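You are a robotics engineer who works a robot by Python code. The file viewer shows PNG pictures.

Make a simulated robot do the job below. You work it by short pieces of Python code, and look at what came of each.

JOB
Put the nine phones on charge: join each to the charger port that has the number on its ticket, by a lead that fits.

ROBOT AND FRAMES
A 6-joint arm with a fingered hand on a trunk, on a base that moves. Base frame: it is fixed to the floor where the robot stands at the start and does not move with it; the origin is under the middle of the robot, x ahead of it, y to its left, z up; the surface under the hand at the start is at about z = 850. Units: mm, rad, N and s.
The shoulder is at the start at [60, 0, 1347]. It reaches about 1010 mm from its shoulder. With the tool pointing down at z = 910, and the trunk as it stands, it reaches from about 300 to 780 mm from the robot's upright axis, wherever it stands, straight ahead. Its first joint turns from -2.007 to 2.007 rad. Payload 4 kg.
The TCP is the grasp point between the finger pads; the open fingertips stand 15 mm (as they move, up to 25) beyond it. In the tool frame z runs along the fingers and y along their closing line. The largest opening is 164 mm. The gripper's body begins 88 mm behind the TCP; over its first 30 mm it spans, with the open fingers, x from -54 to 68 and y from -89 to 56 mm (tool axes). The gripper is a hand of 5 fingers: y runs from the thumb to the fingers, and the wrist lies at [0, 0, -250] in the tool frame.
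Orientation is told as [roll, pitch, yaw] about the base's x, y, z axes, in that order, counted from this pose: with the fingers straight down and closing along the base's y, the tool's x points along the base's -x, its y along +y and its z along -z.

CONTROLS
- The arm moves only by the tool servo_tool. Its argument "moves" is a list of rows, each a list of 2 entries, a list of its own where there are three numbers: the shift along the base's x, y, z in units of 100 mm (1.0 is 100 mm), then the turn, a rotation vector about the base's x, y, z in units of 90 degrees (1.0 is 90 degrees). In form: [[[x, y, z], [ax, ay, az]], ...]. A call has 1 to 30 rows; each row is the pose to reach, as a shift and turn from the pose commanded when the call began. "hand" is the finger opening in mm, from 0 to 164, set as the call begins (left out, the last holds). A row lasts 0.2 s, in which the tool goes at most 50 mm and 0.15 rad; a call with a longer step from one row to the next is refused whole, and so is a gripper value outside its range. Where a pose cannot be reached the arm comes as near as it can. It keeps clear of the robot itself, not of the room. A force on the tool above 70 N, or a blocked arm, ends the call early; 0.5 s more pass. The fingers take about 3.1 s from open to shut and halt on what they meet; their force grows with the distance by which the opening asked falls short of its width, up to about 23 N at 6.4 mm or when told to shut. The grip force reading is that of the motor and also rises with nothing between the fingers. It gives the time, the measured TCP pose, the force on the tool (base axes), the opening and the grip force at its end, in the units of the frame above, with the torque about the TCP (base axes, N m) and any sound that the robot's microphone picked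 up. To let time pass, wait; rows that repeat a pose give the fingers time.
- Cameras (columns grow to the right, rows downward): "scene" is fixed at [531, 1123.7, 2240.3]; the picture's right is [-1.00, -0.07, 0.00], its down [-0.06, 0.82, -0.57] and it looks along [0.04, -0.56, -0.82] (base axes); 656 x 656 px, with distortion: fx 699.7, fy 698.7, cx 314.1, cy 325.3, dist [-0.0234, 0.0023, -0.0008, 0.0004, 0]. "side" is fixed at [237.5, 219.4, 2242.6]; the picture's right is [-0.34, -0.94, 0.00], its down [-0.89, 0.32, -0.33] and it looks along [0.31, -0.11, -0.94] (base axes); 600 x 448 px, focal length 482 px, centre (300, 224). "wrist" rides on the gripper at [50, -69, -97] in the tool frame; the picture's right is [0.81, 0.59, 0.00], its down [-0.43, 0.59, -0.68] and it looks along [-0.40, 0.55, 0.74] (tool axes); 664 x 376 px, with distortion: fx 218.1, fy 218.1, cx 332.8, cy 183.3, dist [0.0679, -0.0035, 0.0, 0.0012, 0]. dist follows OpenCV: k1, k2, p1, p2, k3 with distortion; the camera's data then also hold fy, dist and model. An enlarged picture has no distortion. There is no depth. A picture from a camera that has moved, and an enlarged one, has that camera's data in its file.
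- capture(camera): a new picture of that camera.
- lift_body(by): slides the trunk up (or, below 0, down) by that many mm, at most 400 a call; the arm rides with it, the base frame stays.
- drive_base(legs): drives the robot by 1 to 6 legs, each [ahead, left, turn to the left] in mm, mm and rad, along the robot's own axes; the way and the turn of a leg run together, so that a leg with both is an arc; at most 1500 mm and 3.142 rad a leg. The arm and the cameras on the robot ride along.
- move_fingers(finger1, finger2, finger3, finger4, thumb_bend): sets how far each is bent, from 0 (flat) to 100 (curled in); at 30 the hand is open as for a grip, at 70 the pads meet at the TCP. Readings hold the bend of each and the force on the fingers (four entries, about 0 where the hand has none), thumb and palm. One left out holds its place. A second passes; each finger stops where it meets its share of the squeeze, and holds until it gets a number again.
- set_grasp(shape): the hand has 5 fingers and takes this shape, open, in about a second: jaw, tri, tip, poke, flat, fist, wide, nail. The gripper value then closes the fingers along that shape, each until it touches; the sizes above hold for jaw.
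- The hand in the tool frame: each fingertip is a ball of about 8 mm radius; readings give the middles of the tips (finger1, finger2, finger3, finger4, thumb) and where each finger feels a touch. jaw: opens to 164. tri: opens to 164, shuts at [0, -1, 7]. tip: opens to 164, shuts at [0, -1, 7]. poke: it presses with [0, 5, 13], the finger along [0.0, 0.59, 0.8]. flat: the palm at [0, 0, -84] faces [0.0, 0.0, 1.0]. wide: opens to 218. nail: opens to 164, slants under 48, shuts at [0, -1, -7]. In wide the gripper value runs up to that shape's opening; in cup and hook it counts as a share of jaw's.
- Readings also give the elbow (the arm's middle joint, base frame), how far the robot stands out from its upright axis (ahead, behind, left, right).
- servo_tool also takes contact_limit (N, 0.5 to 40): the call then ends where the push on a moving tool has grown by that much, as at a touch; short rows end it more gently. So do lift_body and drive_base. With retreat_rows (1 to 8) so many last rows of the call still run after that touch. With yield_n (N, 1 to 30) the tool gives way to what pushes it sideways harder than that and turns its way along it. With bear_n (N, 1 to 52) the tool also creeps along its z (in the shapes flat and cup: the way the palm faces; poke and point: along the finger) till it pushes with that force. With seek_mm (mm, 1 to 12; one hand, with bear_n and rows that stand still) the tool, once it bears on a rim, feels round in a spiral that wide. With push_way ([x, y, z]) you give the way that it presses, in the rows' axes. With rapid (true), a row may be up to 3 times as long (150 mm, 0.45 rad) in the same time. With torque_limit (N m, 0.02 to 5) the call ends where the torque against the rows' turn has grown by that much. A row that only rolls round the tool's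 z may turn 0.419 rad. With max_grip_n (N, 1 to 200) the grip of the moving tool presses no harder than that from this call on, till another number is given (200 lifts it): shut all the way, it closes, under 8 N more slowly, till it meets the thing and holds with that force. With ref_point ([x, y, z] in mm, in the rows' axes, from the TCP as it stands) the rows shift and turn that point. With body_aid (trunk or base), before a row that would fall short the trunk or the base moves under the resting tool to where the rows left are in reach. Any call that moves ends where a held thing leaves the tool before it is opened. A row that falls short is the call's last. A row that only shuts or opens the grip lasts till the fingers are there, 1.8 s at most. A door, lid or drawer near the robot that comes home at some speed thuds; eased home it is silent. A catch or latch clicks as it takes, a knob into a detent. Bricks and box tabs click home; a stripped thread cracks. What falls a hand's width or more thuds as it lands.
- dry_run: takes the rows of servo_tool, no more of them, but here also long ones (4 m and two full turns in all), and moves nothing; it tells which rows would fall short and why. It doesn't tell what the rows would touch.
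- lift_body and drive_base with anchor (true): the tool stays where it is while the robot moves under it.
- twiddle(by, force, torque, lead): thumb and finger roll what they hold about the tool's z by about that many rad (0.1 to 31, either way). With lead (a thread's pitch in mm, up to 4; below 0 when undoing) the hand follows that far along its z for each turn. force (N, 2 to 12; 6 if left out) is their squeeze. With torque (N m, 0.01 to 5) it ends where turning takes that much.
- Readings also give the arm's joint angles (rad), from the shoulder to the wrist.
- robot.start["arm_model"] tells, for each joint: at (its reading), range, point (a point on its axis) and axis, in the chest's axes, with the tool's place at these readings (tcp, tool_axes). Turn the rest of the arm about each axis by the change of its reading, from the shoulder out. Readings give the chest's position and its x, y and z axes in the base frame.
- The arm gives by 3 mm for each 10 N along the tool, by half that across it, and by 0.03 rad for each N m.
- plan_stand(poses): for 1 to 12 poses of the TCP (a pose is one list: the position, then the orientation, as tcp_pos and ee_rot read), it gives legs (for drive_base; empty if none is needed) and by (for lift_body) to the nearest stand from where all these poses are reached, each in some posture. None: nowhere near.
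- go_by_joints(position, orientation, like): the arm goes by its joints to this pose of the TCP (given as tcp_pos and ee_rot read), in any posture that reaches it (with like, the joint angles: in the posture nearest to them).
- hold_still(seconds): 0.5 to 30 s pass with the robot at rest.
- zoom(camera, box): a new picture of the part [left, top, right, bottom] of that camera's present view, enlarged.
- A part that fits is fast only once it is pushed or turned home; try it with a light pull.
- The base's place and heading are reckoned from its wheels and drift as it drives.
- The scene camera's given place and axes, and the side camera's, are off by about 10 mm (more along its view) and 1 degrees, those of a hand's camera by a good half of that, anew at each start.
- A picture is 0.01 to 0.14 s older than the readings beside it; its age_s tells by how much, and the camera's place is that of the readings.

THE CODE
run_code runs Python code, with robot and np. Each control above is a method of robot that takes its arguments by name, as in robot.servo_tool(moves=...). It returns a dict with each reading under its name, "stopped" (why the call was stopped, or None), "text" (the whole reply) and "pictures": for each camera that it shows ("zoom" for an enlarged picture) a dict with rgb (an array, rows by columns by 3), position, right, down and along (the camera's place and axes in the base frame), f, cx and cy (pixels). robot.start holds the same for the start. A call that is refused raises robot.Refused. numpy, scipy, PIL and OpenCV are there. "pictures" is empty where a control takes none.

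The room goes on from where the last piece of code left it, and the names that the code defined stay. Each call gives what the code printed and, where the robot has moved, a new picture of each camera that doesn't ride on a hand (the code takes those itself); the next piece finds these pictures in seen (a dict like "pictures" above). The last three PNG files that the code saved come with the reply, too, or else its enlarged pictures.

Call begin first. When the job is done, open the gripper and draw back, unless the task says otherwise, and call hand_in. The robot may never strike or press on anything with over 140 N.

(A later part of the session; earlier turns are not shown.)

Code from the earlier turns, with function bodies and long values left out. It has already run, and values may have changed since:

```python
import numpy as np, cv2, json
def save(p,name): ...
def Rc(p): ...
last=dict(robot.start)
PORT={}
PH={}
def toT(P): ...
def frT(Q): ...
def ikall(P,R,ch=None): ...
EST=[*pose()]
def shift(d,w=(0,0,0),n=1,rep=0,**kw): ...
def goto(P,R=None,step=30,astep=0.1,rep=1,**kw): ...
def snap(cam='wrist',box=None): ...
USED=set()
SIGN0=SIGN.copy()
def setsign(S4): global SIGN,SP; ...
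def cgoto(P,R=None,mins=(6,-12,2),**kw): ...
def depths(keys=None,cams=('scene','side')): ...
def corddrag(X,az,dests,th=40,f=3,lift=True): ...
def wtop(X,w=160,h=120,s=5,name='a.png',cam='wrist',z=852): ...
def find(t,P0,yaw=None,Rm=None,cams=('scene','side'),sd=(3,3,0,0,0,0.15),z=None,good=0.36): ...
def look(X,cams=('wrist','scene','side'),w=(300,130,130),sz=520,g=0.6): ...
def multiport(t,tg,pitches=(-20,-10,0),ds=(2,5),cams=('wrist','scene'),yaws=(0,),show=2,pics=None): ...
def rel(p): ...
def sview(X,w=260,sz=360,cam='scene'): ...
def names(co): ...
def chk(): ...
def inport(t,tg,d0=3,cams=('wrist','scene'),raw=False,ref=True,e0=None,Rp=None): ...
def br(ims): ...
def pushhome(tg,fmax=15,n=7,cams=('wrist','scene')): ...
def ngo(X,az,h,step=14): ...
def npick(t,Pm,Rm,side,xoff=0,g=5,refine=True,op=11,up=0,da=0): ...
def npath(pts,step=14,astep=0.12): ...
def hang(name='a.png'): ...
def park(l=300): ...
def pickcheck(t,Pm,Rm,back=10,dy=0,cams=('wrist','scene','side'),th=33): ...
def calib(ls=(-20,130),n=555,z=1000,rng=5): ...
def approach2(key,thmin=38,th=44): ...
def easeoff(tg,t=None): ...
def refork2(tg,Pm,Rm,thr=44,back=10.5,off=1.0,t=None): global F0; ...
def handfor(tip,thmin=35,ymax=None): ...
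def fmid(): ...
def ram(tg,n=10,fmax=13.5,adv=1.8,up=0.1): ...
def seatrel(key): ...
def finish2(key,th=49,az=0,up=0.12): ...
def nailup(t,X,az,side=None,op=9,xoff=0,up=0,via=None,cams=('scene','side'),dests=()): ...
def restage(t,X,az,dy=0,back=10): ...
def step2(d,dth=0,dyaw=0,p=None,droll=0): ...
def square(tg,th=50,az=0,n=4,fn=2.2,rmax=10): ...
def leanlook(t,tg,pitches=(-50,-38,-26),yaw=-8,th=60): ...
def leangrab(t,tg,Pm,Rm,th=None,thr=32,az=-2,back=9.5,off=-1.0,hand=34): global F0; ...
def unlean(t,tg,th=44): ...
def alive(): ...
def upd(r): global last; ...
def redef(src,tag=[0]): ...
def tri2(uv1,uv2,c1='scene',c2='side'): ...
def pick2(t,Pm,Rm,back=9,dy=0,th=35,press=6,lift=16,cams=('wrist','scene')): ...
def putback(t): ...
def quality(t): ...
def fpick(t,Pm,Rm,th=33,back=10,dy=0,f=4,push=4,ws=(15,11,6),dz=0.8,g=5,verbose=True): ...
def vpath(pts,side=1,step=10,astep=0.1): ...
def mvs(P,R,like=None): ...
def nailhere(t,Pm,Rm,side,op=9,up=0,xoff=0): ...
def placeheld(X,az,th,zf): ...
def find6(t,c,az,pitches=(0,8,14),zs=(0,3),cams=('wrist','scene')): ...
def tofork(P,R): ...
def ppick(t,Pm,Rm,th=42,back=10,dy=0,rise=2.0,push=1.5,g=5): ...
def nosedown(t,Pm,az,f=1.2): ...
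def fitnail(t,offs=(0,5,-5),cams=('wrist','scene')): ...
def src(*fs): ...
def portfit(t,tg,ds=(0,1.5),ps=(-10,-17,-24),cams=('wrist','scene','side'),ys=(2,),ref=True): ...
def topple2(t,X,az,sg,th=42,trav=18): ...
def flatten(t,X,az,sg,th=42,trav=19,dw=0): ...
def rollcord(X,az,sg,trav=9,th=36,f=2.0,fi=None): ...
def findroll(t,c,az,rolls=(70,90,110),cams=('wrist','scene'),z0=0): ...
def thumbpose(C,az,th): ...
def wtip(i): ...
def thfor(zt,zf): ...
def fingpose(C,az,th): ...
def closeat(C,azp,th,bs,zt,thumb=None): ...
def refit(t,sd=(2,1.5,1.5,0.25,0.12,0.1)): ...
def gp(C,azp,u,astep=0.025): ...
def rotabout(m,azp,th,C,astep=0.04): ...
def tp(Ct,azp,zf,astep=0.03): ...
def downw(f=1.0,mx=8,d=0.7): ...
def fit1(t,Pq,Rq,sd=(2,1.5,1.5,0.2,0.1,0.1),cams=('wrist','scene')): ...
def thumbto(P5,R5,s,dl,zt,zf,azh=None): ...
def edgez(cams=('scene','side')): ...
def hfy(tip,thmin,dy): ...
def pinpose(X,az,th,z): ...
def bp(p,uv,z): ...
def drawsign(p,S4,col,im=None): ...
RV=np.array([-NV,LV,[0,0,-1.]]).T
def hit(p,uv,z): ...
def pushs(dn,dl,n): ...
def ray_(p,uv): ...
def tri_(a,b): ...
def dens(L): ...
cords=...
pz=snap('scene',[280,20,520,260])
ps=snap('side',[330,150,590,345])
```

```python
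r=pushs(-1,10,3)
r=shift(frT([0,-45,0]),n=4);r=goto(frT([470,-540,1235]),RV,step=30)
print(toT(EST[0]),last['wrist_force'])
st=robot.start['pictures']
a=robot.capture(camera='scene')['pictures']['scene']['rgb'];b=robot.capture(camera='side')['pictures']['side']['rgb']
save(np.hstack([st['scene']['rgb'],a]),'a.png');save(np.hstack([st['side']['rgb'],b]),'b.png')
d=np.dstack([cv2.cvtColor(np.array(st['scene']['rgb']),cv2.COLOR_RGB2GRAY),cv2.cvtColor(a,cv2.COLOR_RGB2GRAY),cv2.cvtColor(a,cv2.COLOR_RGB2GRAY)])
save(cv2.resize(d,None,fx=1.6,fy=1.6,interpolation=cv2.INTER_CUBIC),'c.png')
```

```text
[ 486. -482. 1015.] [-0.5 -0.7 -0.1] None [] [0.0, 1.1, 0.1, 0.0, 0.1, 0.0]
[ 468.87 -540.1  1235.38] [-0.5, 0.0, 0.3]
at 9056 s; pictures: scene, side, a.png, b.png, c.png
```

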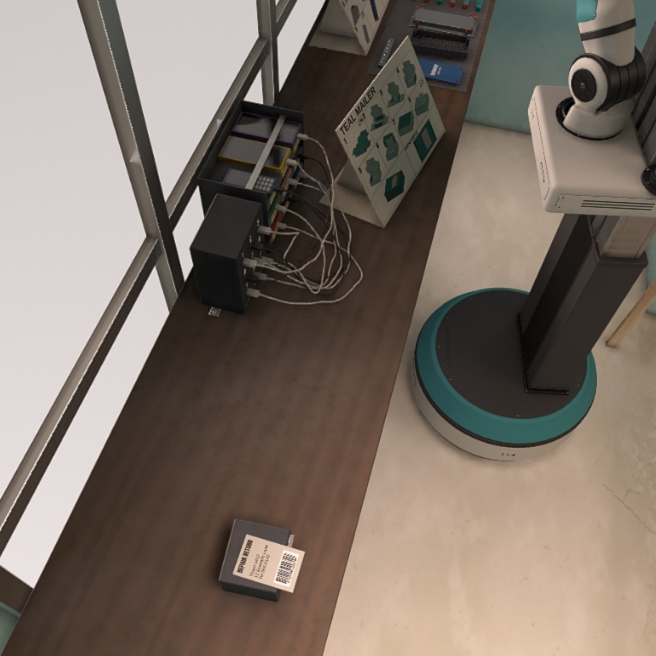

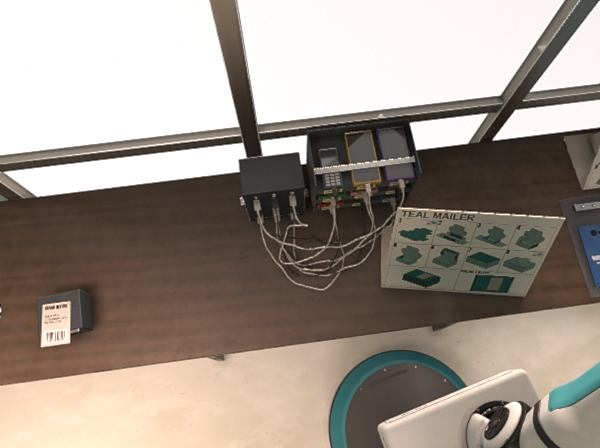

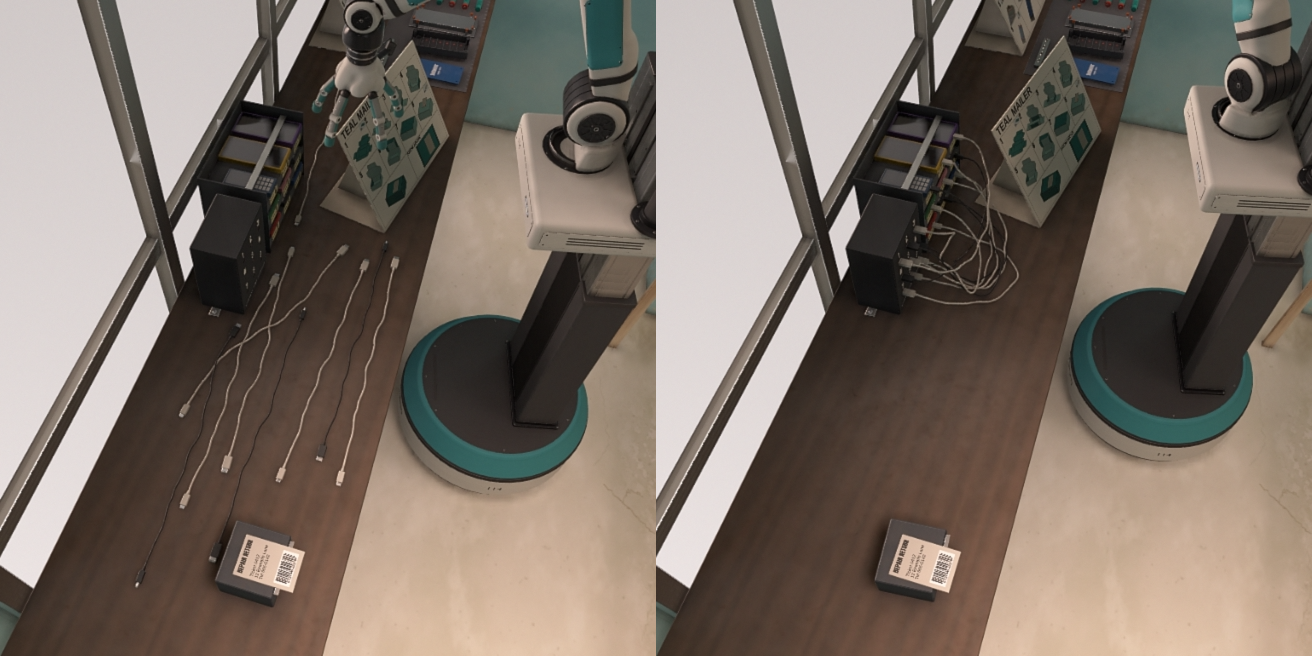

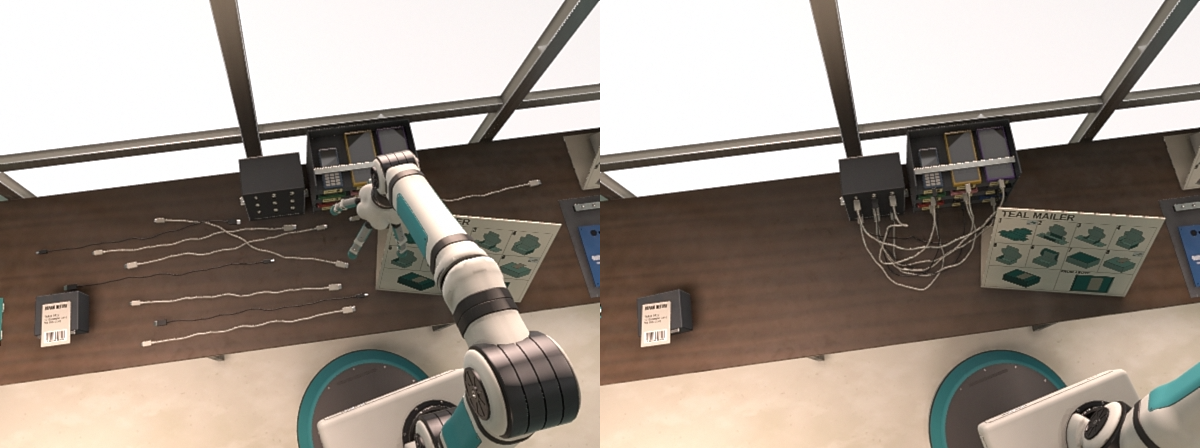

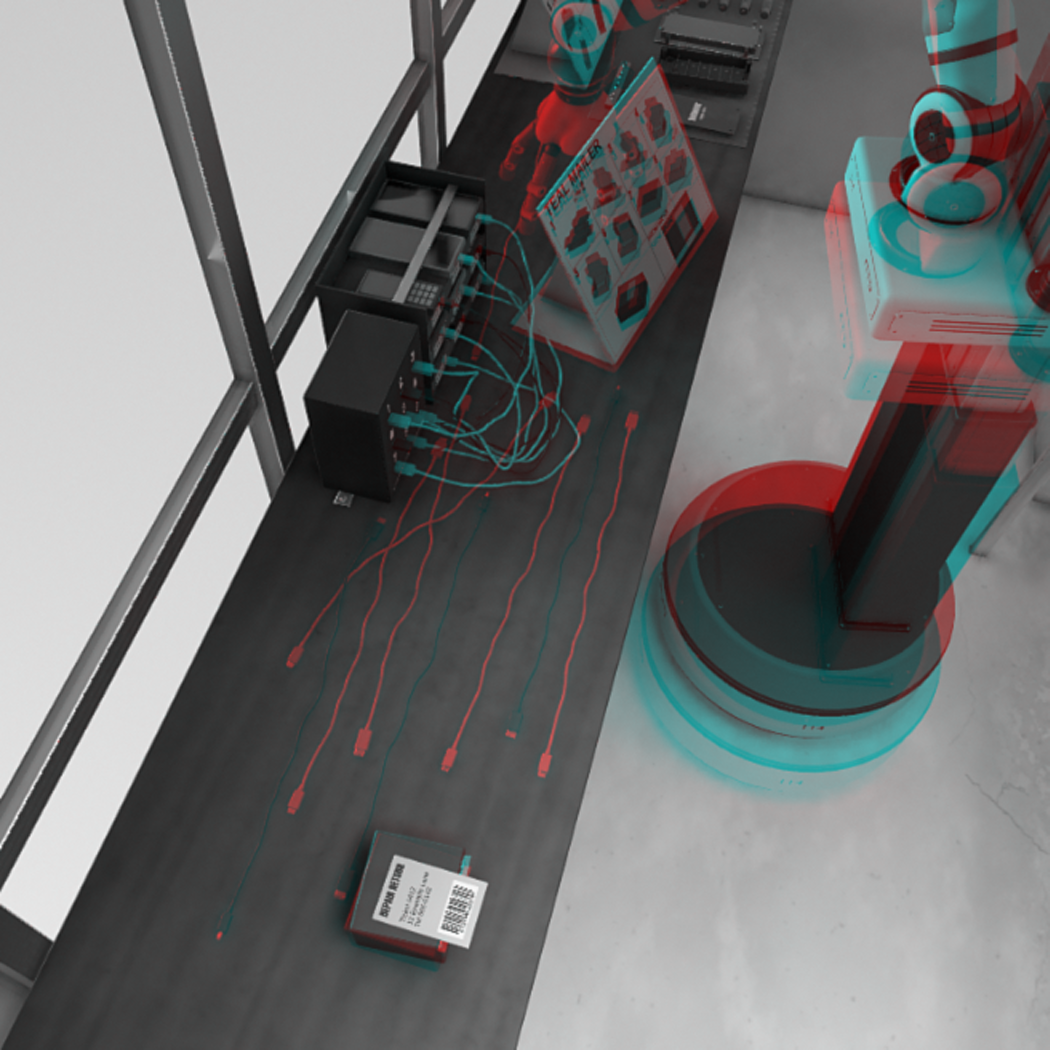

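```python
SIGNF=SIGN0+np.array([10,-8,0]);setsign(SIGNF)
print(USED)
ims=depths()
save(np.vstack([np.hstack([cv2.resize(i,(170,340),interpolation=cv2.INTER_AREA) for i in ims[:9]]),np.hstack([cv2.resize(i,(170,340),interpolation=cv2.INTER_AREA) for i in ims[9:]])]),'a.png')
print({k:toT(v).round().tolist() for k,v in PORT.items()});print({k:toT(v).round().tolist() for k,v in PH.items()})
pz=snap('scene',[225,115,375,315]);ps=snap('side',[235,170,425,300])
save(pz['rgb'],'b.png');save(ps['rgb'],'c.png')
```

```text
{('c', 6), ('p', 6), ('c', 9), ('p', 9), ('p', 5), ('c', 2), ('c', 8), ('p', 2), ('p', 8), ('c', 5), ('c', 1), ('p', 1), ('c', 4), ('p', 4), ('c', 7), ('p', 7), ('c', 3), ('p', 3)}
('c', 1) tip [ 9.4 -0.2 -0.1] of 9.2 [-0.1 -1.3  0.6] 0.58
('c', 2) tip [ 9.4 -0.   0.1] of 9.2 [-1.4 -1.7 -0.1] 0.35
('c', 3) tip [9.4 0.  0.1] of 9.2 [-0.  -0.9  0. ] 0.61
('c', 4) tip [9.3 1.4 1.3] of 9.2 [ 4.9 -1.6  3.1] 0.24
('c', 5) tip [ 9.5 -0.4 -0.2] of 9.2 [-0.6 -1.4 -0.5] 0.36
('c', 6) tip [ 9.6  0.2 -0.8] of 9.2 [-0.6 -0.6  0.2] 0.22
('c', 7) tip [ 9.4 -0.1  0. ] of 9.2 [ 0.3 -1.1  0.2] 0.5
('c', 8) tip [ 9.2 -0.1  0.3] of 9.2 [ 0.2 -1.5  0.2] 0.38
('c', 9) tip [ 9.  -0.3  0.1] of 9.2 [-0.1 -1.3 -2.4] 0.35
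('p', 1) tip [ 7.2 -0.2  0. ] of 7 [-0.3 -0.8 -0.5] 0.55
('p', 2) tip [9.5 0.5 0.4] of 9 [ 0.1 -1.1  0.3] 0.24
('p', 3) tip [ 6.9 -0.1  0.2] of 7 [-3.3 -1.8 -0.1] 0.46
('p', 4) tip [ 9.2  0.1 -0.2] of 9 [ 4.5 -1.3  0.3] 0.32
('p', 5) tip [ 6.6 -0.1  0. ] of 7 [-1.7 -2.2 -2.2] 0.43
('p', 6) tip [ 8.9  0.  -0.8] of 9 [-2.   0.3  0.6] 0.38
('p', 7) tip [6.7 0.  0.1] of 7 [-3.9 -0.2  1.8] 0.38
('p', 8) tip [ 6.8 -0.1 -0. ] of 7 [-2.7 -1.4  0.1] 0.52
('p', 9) tip [ 6.7 -0.3  0. ] of 7 [-0.6 -2.7  0.3] 0.46
{1: [693.0, 324.0, 1015.0], 2: [693.0, 274.0, 1015.0], 3: [694.0, 224.0, 1015.0], 4: [693.0, 324.0, 959.0], 5: [693.0, 274.0, 959.0], 6: [693.0, 224.0, 959.0], 7: [693.0, 324.0, 903.0], 8: [694.0, 274.0, 903.0], 9: [694.0, 224.0, 903.0]}
{6: [694.0, 108.0, 1032.0], 8: [694.0, 14.0, 1032.0], 1: [694.0, -80.0, 1032.0], 3: [694.0, 108.0, 967.0], 9: [694.0, 14.0, 967.0], 4: [694.0, -80.0, 967.0], 7: [694.0, 108.0, 902.0], 2: [694.0, 14.0, 902.0], 5: [694.0, -80.0, 902.0]}
at 9056 s; pictures: a.png, b.png, c.png
```

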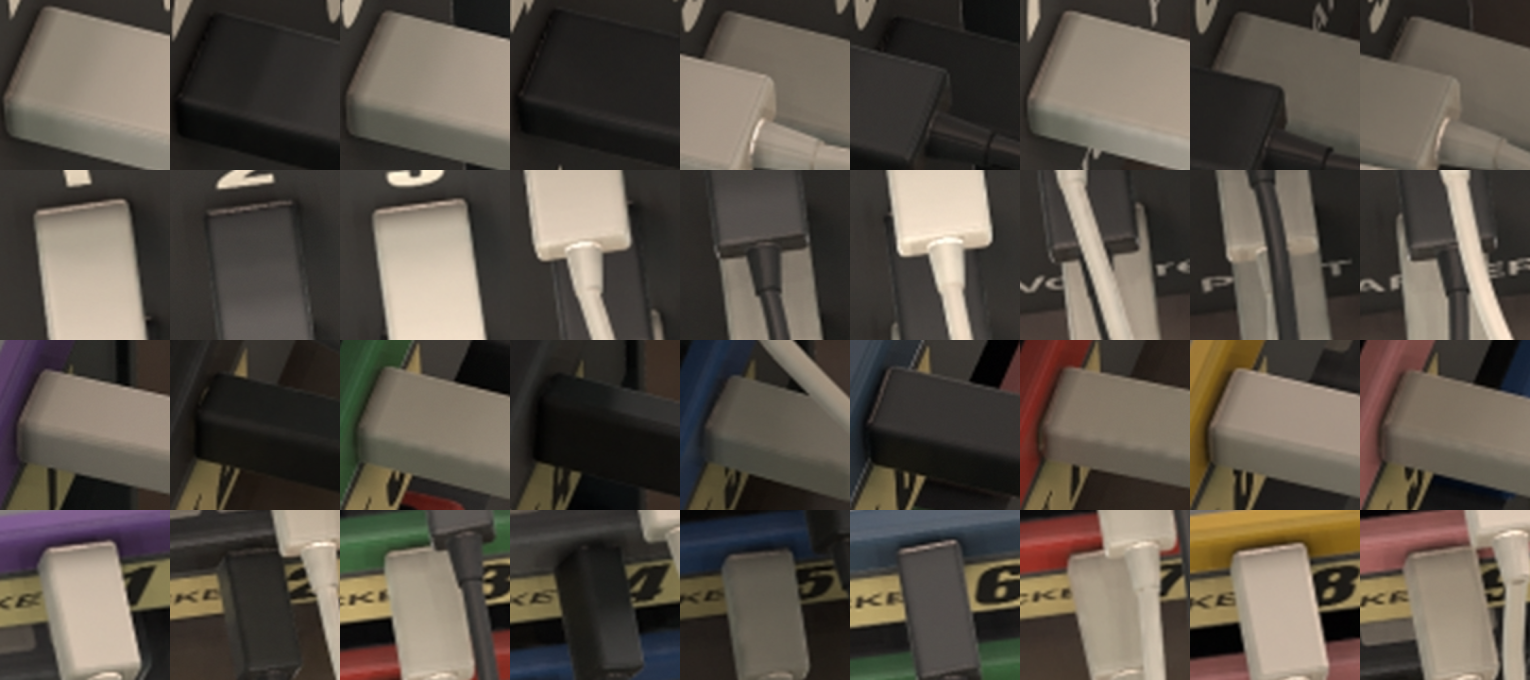

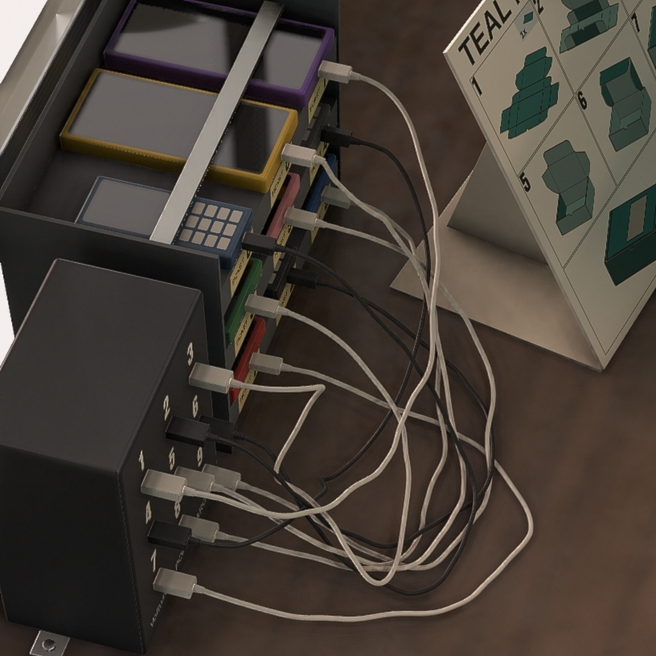

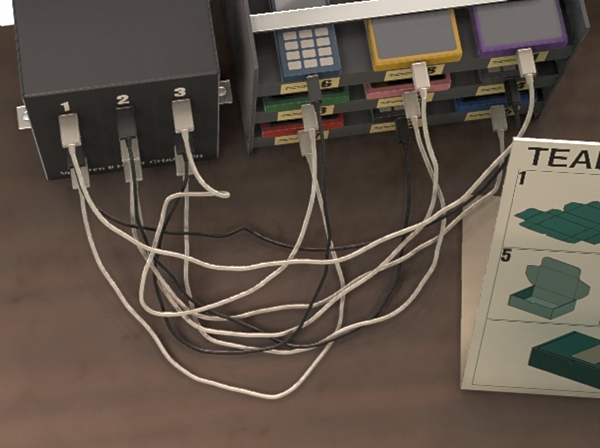

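```python
r=upd(robot.set_grasp(shape='jaw'));print(r['grip_width'])
P=frT([330,-520,1270]);print(ikall(P,RV))
r=cgoto(P,RV,hand=164)
r=upd(robot.hold_still(seconds=10));print(r['text'][:700])
ims=depths()
pz=snap('scene',[180,0,500,320]);save(pz['rgb'],'a.png')
```

```text
162.5
[array([ 1.18,  0.22,  0.  ,  1.82, -0.  ,  1.11, -2.52])]
time: 9068.5
tcp_pos: [230.4, -573.3, 1268.9]
ee_rot: [-0.003, 0.003, -0.197]
wrist_force: [-0.9, 0.1, 0.3]
mean force: [0.01, 0.04, 0.05]
ft_torque: [-0.02, 0.02, -0.03]
grip_width: 162.8
finger_force: 0.1
shape: jaw
bend: [30.0, 30.0, 30.0, 30.0, 30.0]
finger forces: [0.0, 0.1, 0.0, 0.0, 0.1, 0.0]
fingertips: [[86.1, -28.1, 6.3], [52.8, 73.4, 8.1], [-52.6, 72.5, 6.8], [-86.2, -28.0, 7.2], [-0.2, -90.8, 6.2]]
joint angles: [1.187, 0.225, 0.0, 1.808, -0.005, 1.107, -2.519]
elbow: [74.7, -228.7, 1666.2]
trunk travel left (down, up): [-858.0, 132.0]
robot x, y, heading: [-32.4, -121.0, 0.04]
stands out: [334.0, 329.0, 308.0, 559.0]
chest position: [-32.6, -124.1, 1329.8]
chest axes: [[0.9992, 
('c', 1) tip [ 9.4 -0.2 -0.1] of 9.2 [ 0.1 -1.1  0.6] 0.58
('c', 2) tip [ 9.4 -0.2 -0.1] of 9.2 [-1.3 -1.5 -0.4] 0.35
('c', 3) tip [9.3 0.1 0.2] of 9.2 [-0.1 -1.1  0.2] 0.6
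('c', 4) tip [9.4 1.7 1.2] of 9.2 [ 2.7 -1.5  3.6] 0.23
('c', 5) tip [ 9.5 -0.3 -0.2] of 9.2 [-0.6 -1.3 -0.4] 0.35
('c', 6) tip [ 9.6  0.1 -0.9] of 9.2 [-2.4 -0.1  0.1] 0.22
('c', 7) tip [ 9.4 -0.1  0. ] of 9.2 [ 0.1 -1.   0.1] 0.5
('c', 8) tip [ 9.3 -0.2  0.2] of 9.2 [ 0.3 -1.2  0. ] 0.38
('c', 9) tip [ 9.  -0.4  0. ] of 9.2 [-0.  -1.2 -2.5] 0.35
('p', 1) tip [ 7.2 -0.2  0.1] of 7 [-0.1 -1.  -0.4] 0.55
('p', 2) tip [9.5 0.2 0. ] of 9 [ 2.2 -0.6  0.4] 0.25
('p', 3) tip [ 6.9 -0.1  0.2] of 7 [-3.2 -1.8 -0.2] 0.46
('p', 4) tip [ 9.1 -0.  -0.3] of 9 [ 4.7 -0.9 -0.2] 0.33
('p', 5) tip [ 6.6 -0.1 -0. ] of 7 [-1.8 -2.1 -2.3] 0.43
('p', 6) tip [ 8.9 -0.  -0.8] of 9 [-2.2  0.2  0.5] 0.38
('p', 7) tip [6.8 0.  0.2] of 7 [-3.8 -0.4  1.8] 0.38
('p', 8) tip [ 6.8 -0.  -0. ] of 7 [-2.6 -1.4  0.1] 0.52
('p', 9) tip [ 6.8 -0.3 -0. ] of 7 [-0.6 -2.5  0.3] 0.46
at 9068 s; pictures: scene, side, a.png
```

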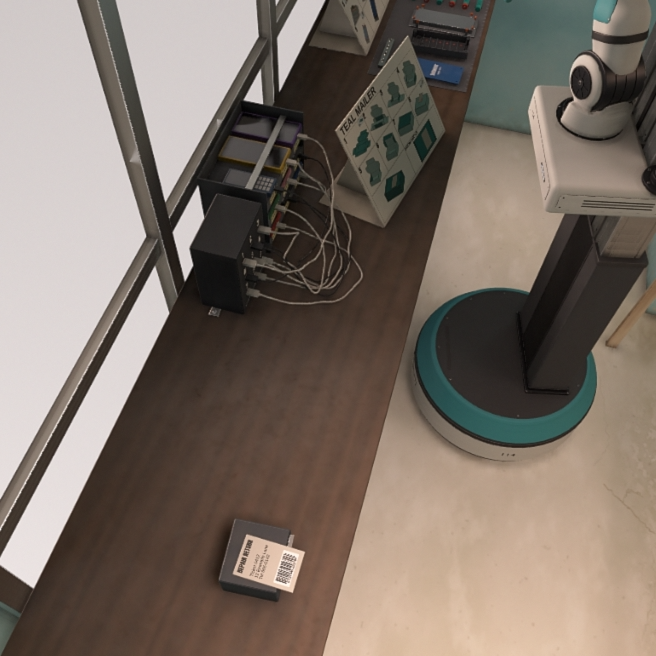

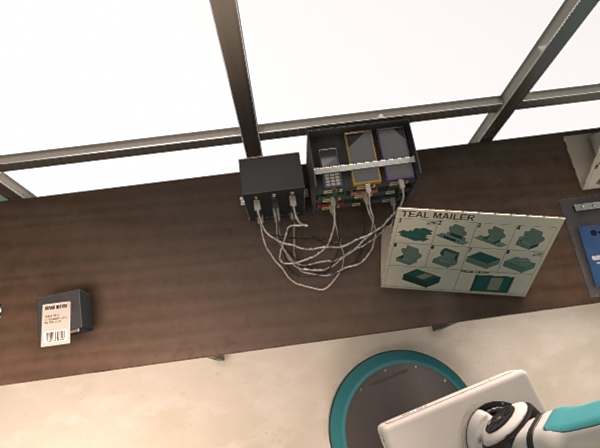

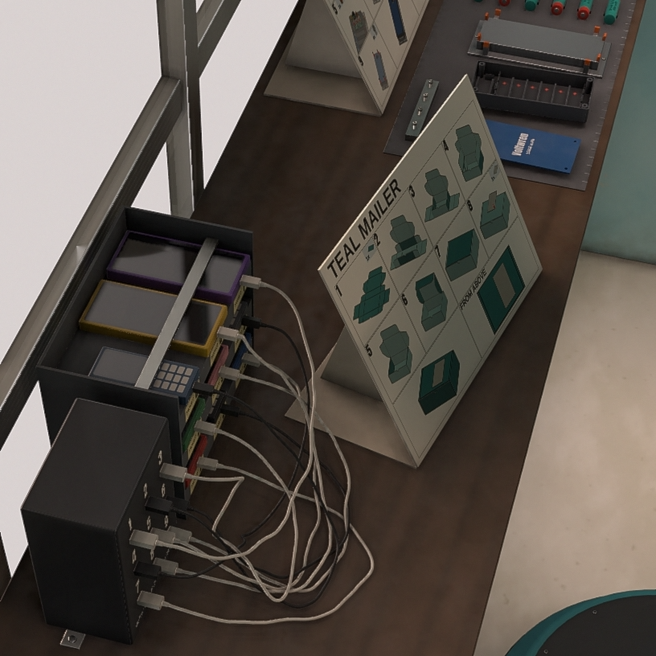

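Request:
hand_in()

```text
Handed in.
```

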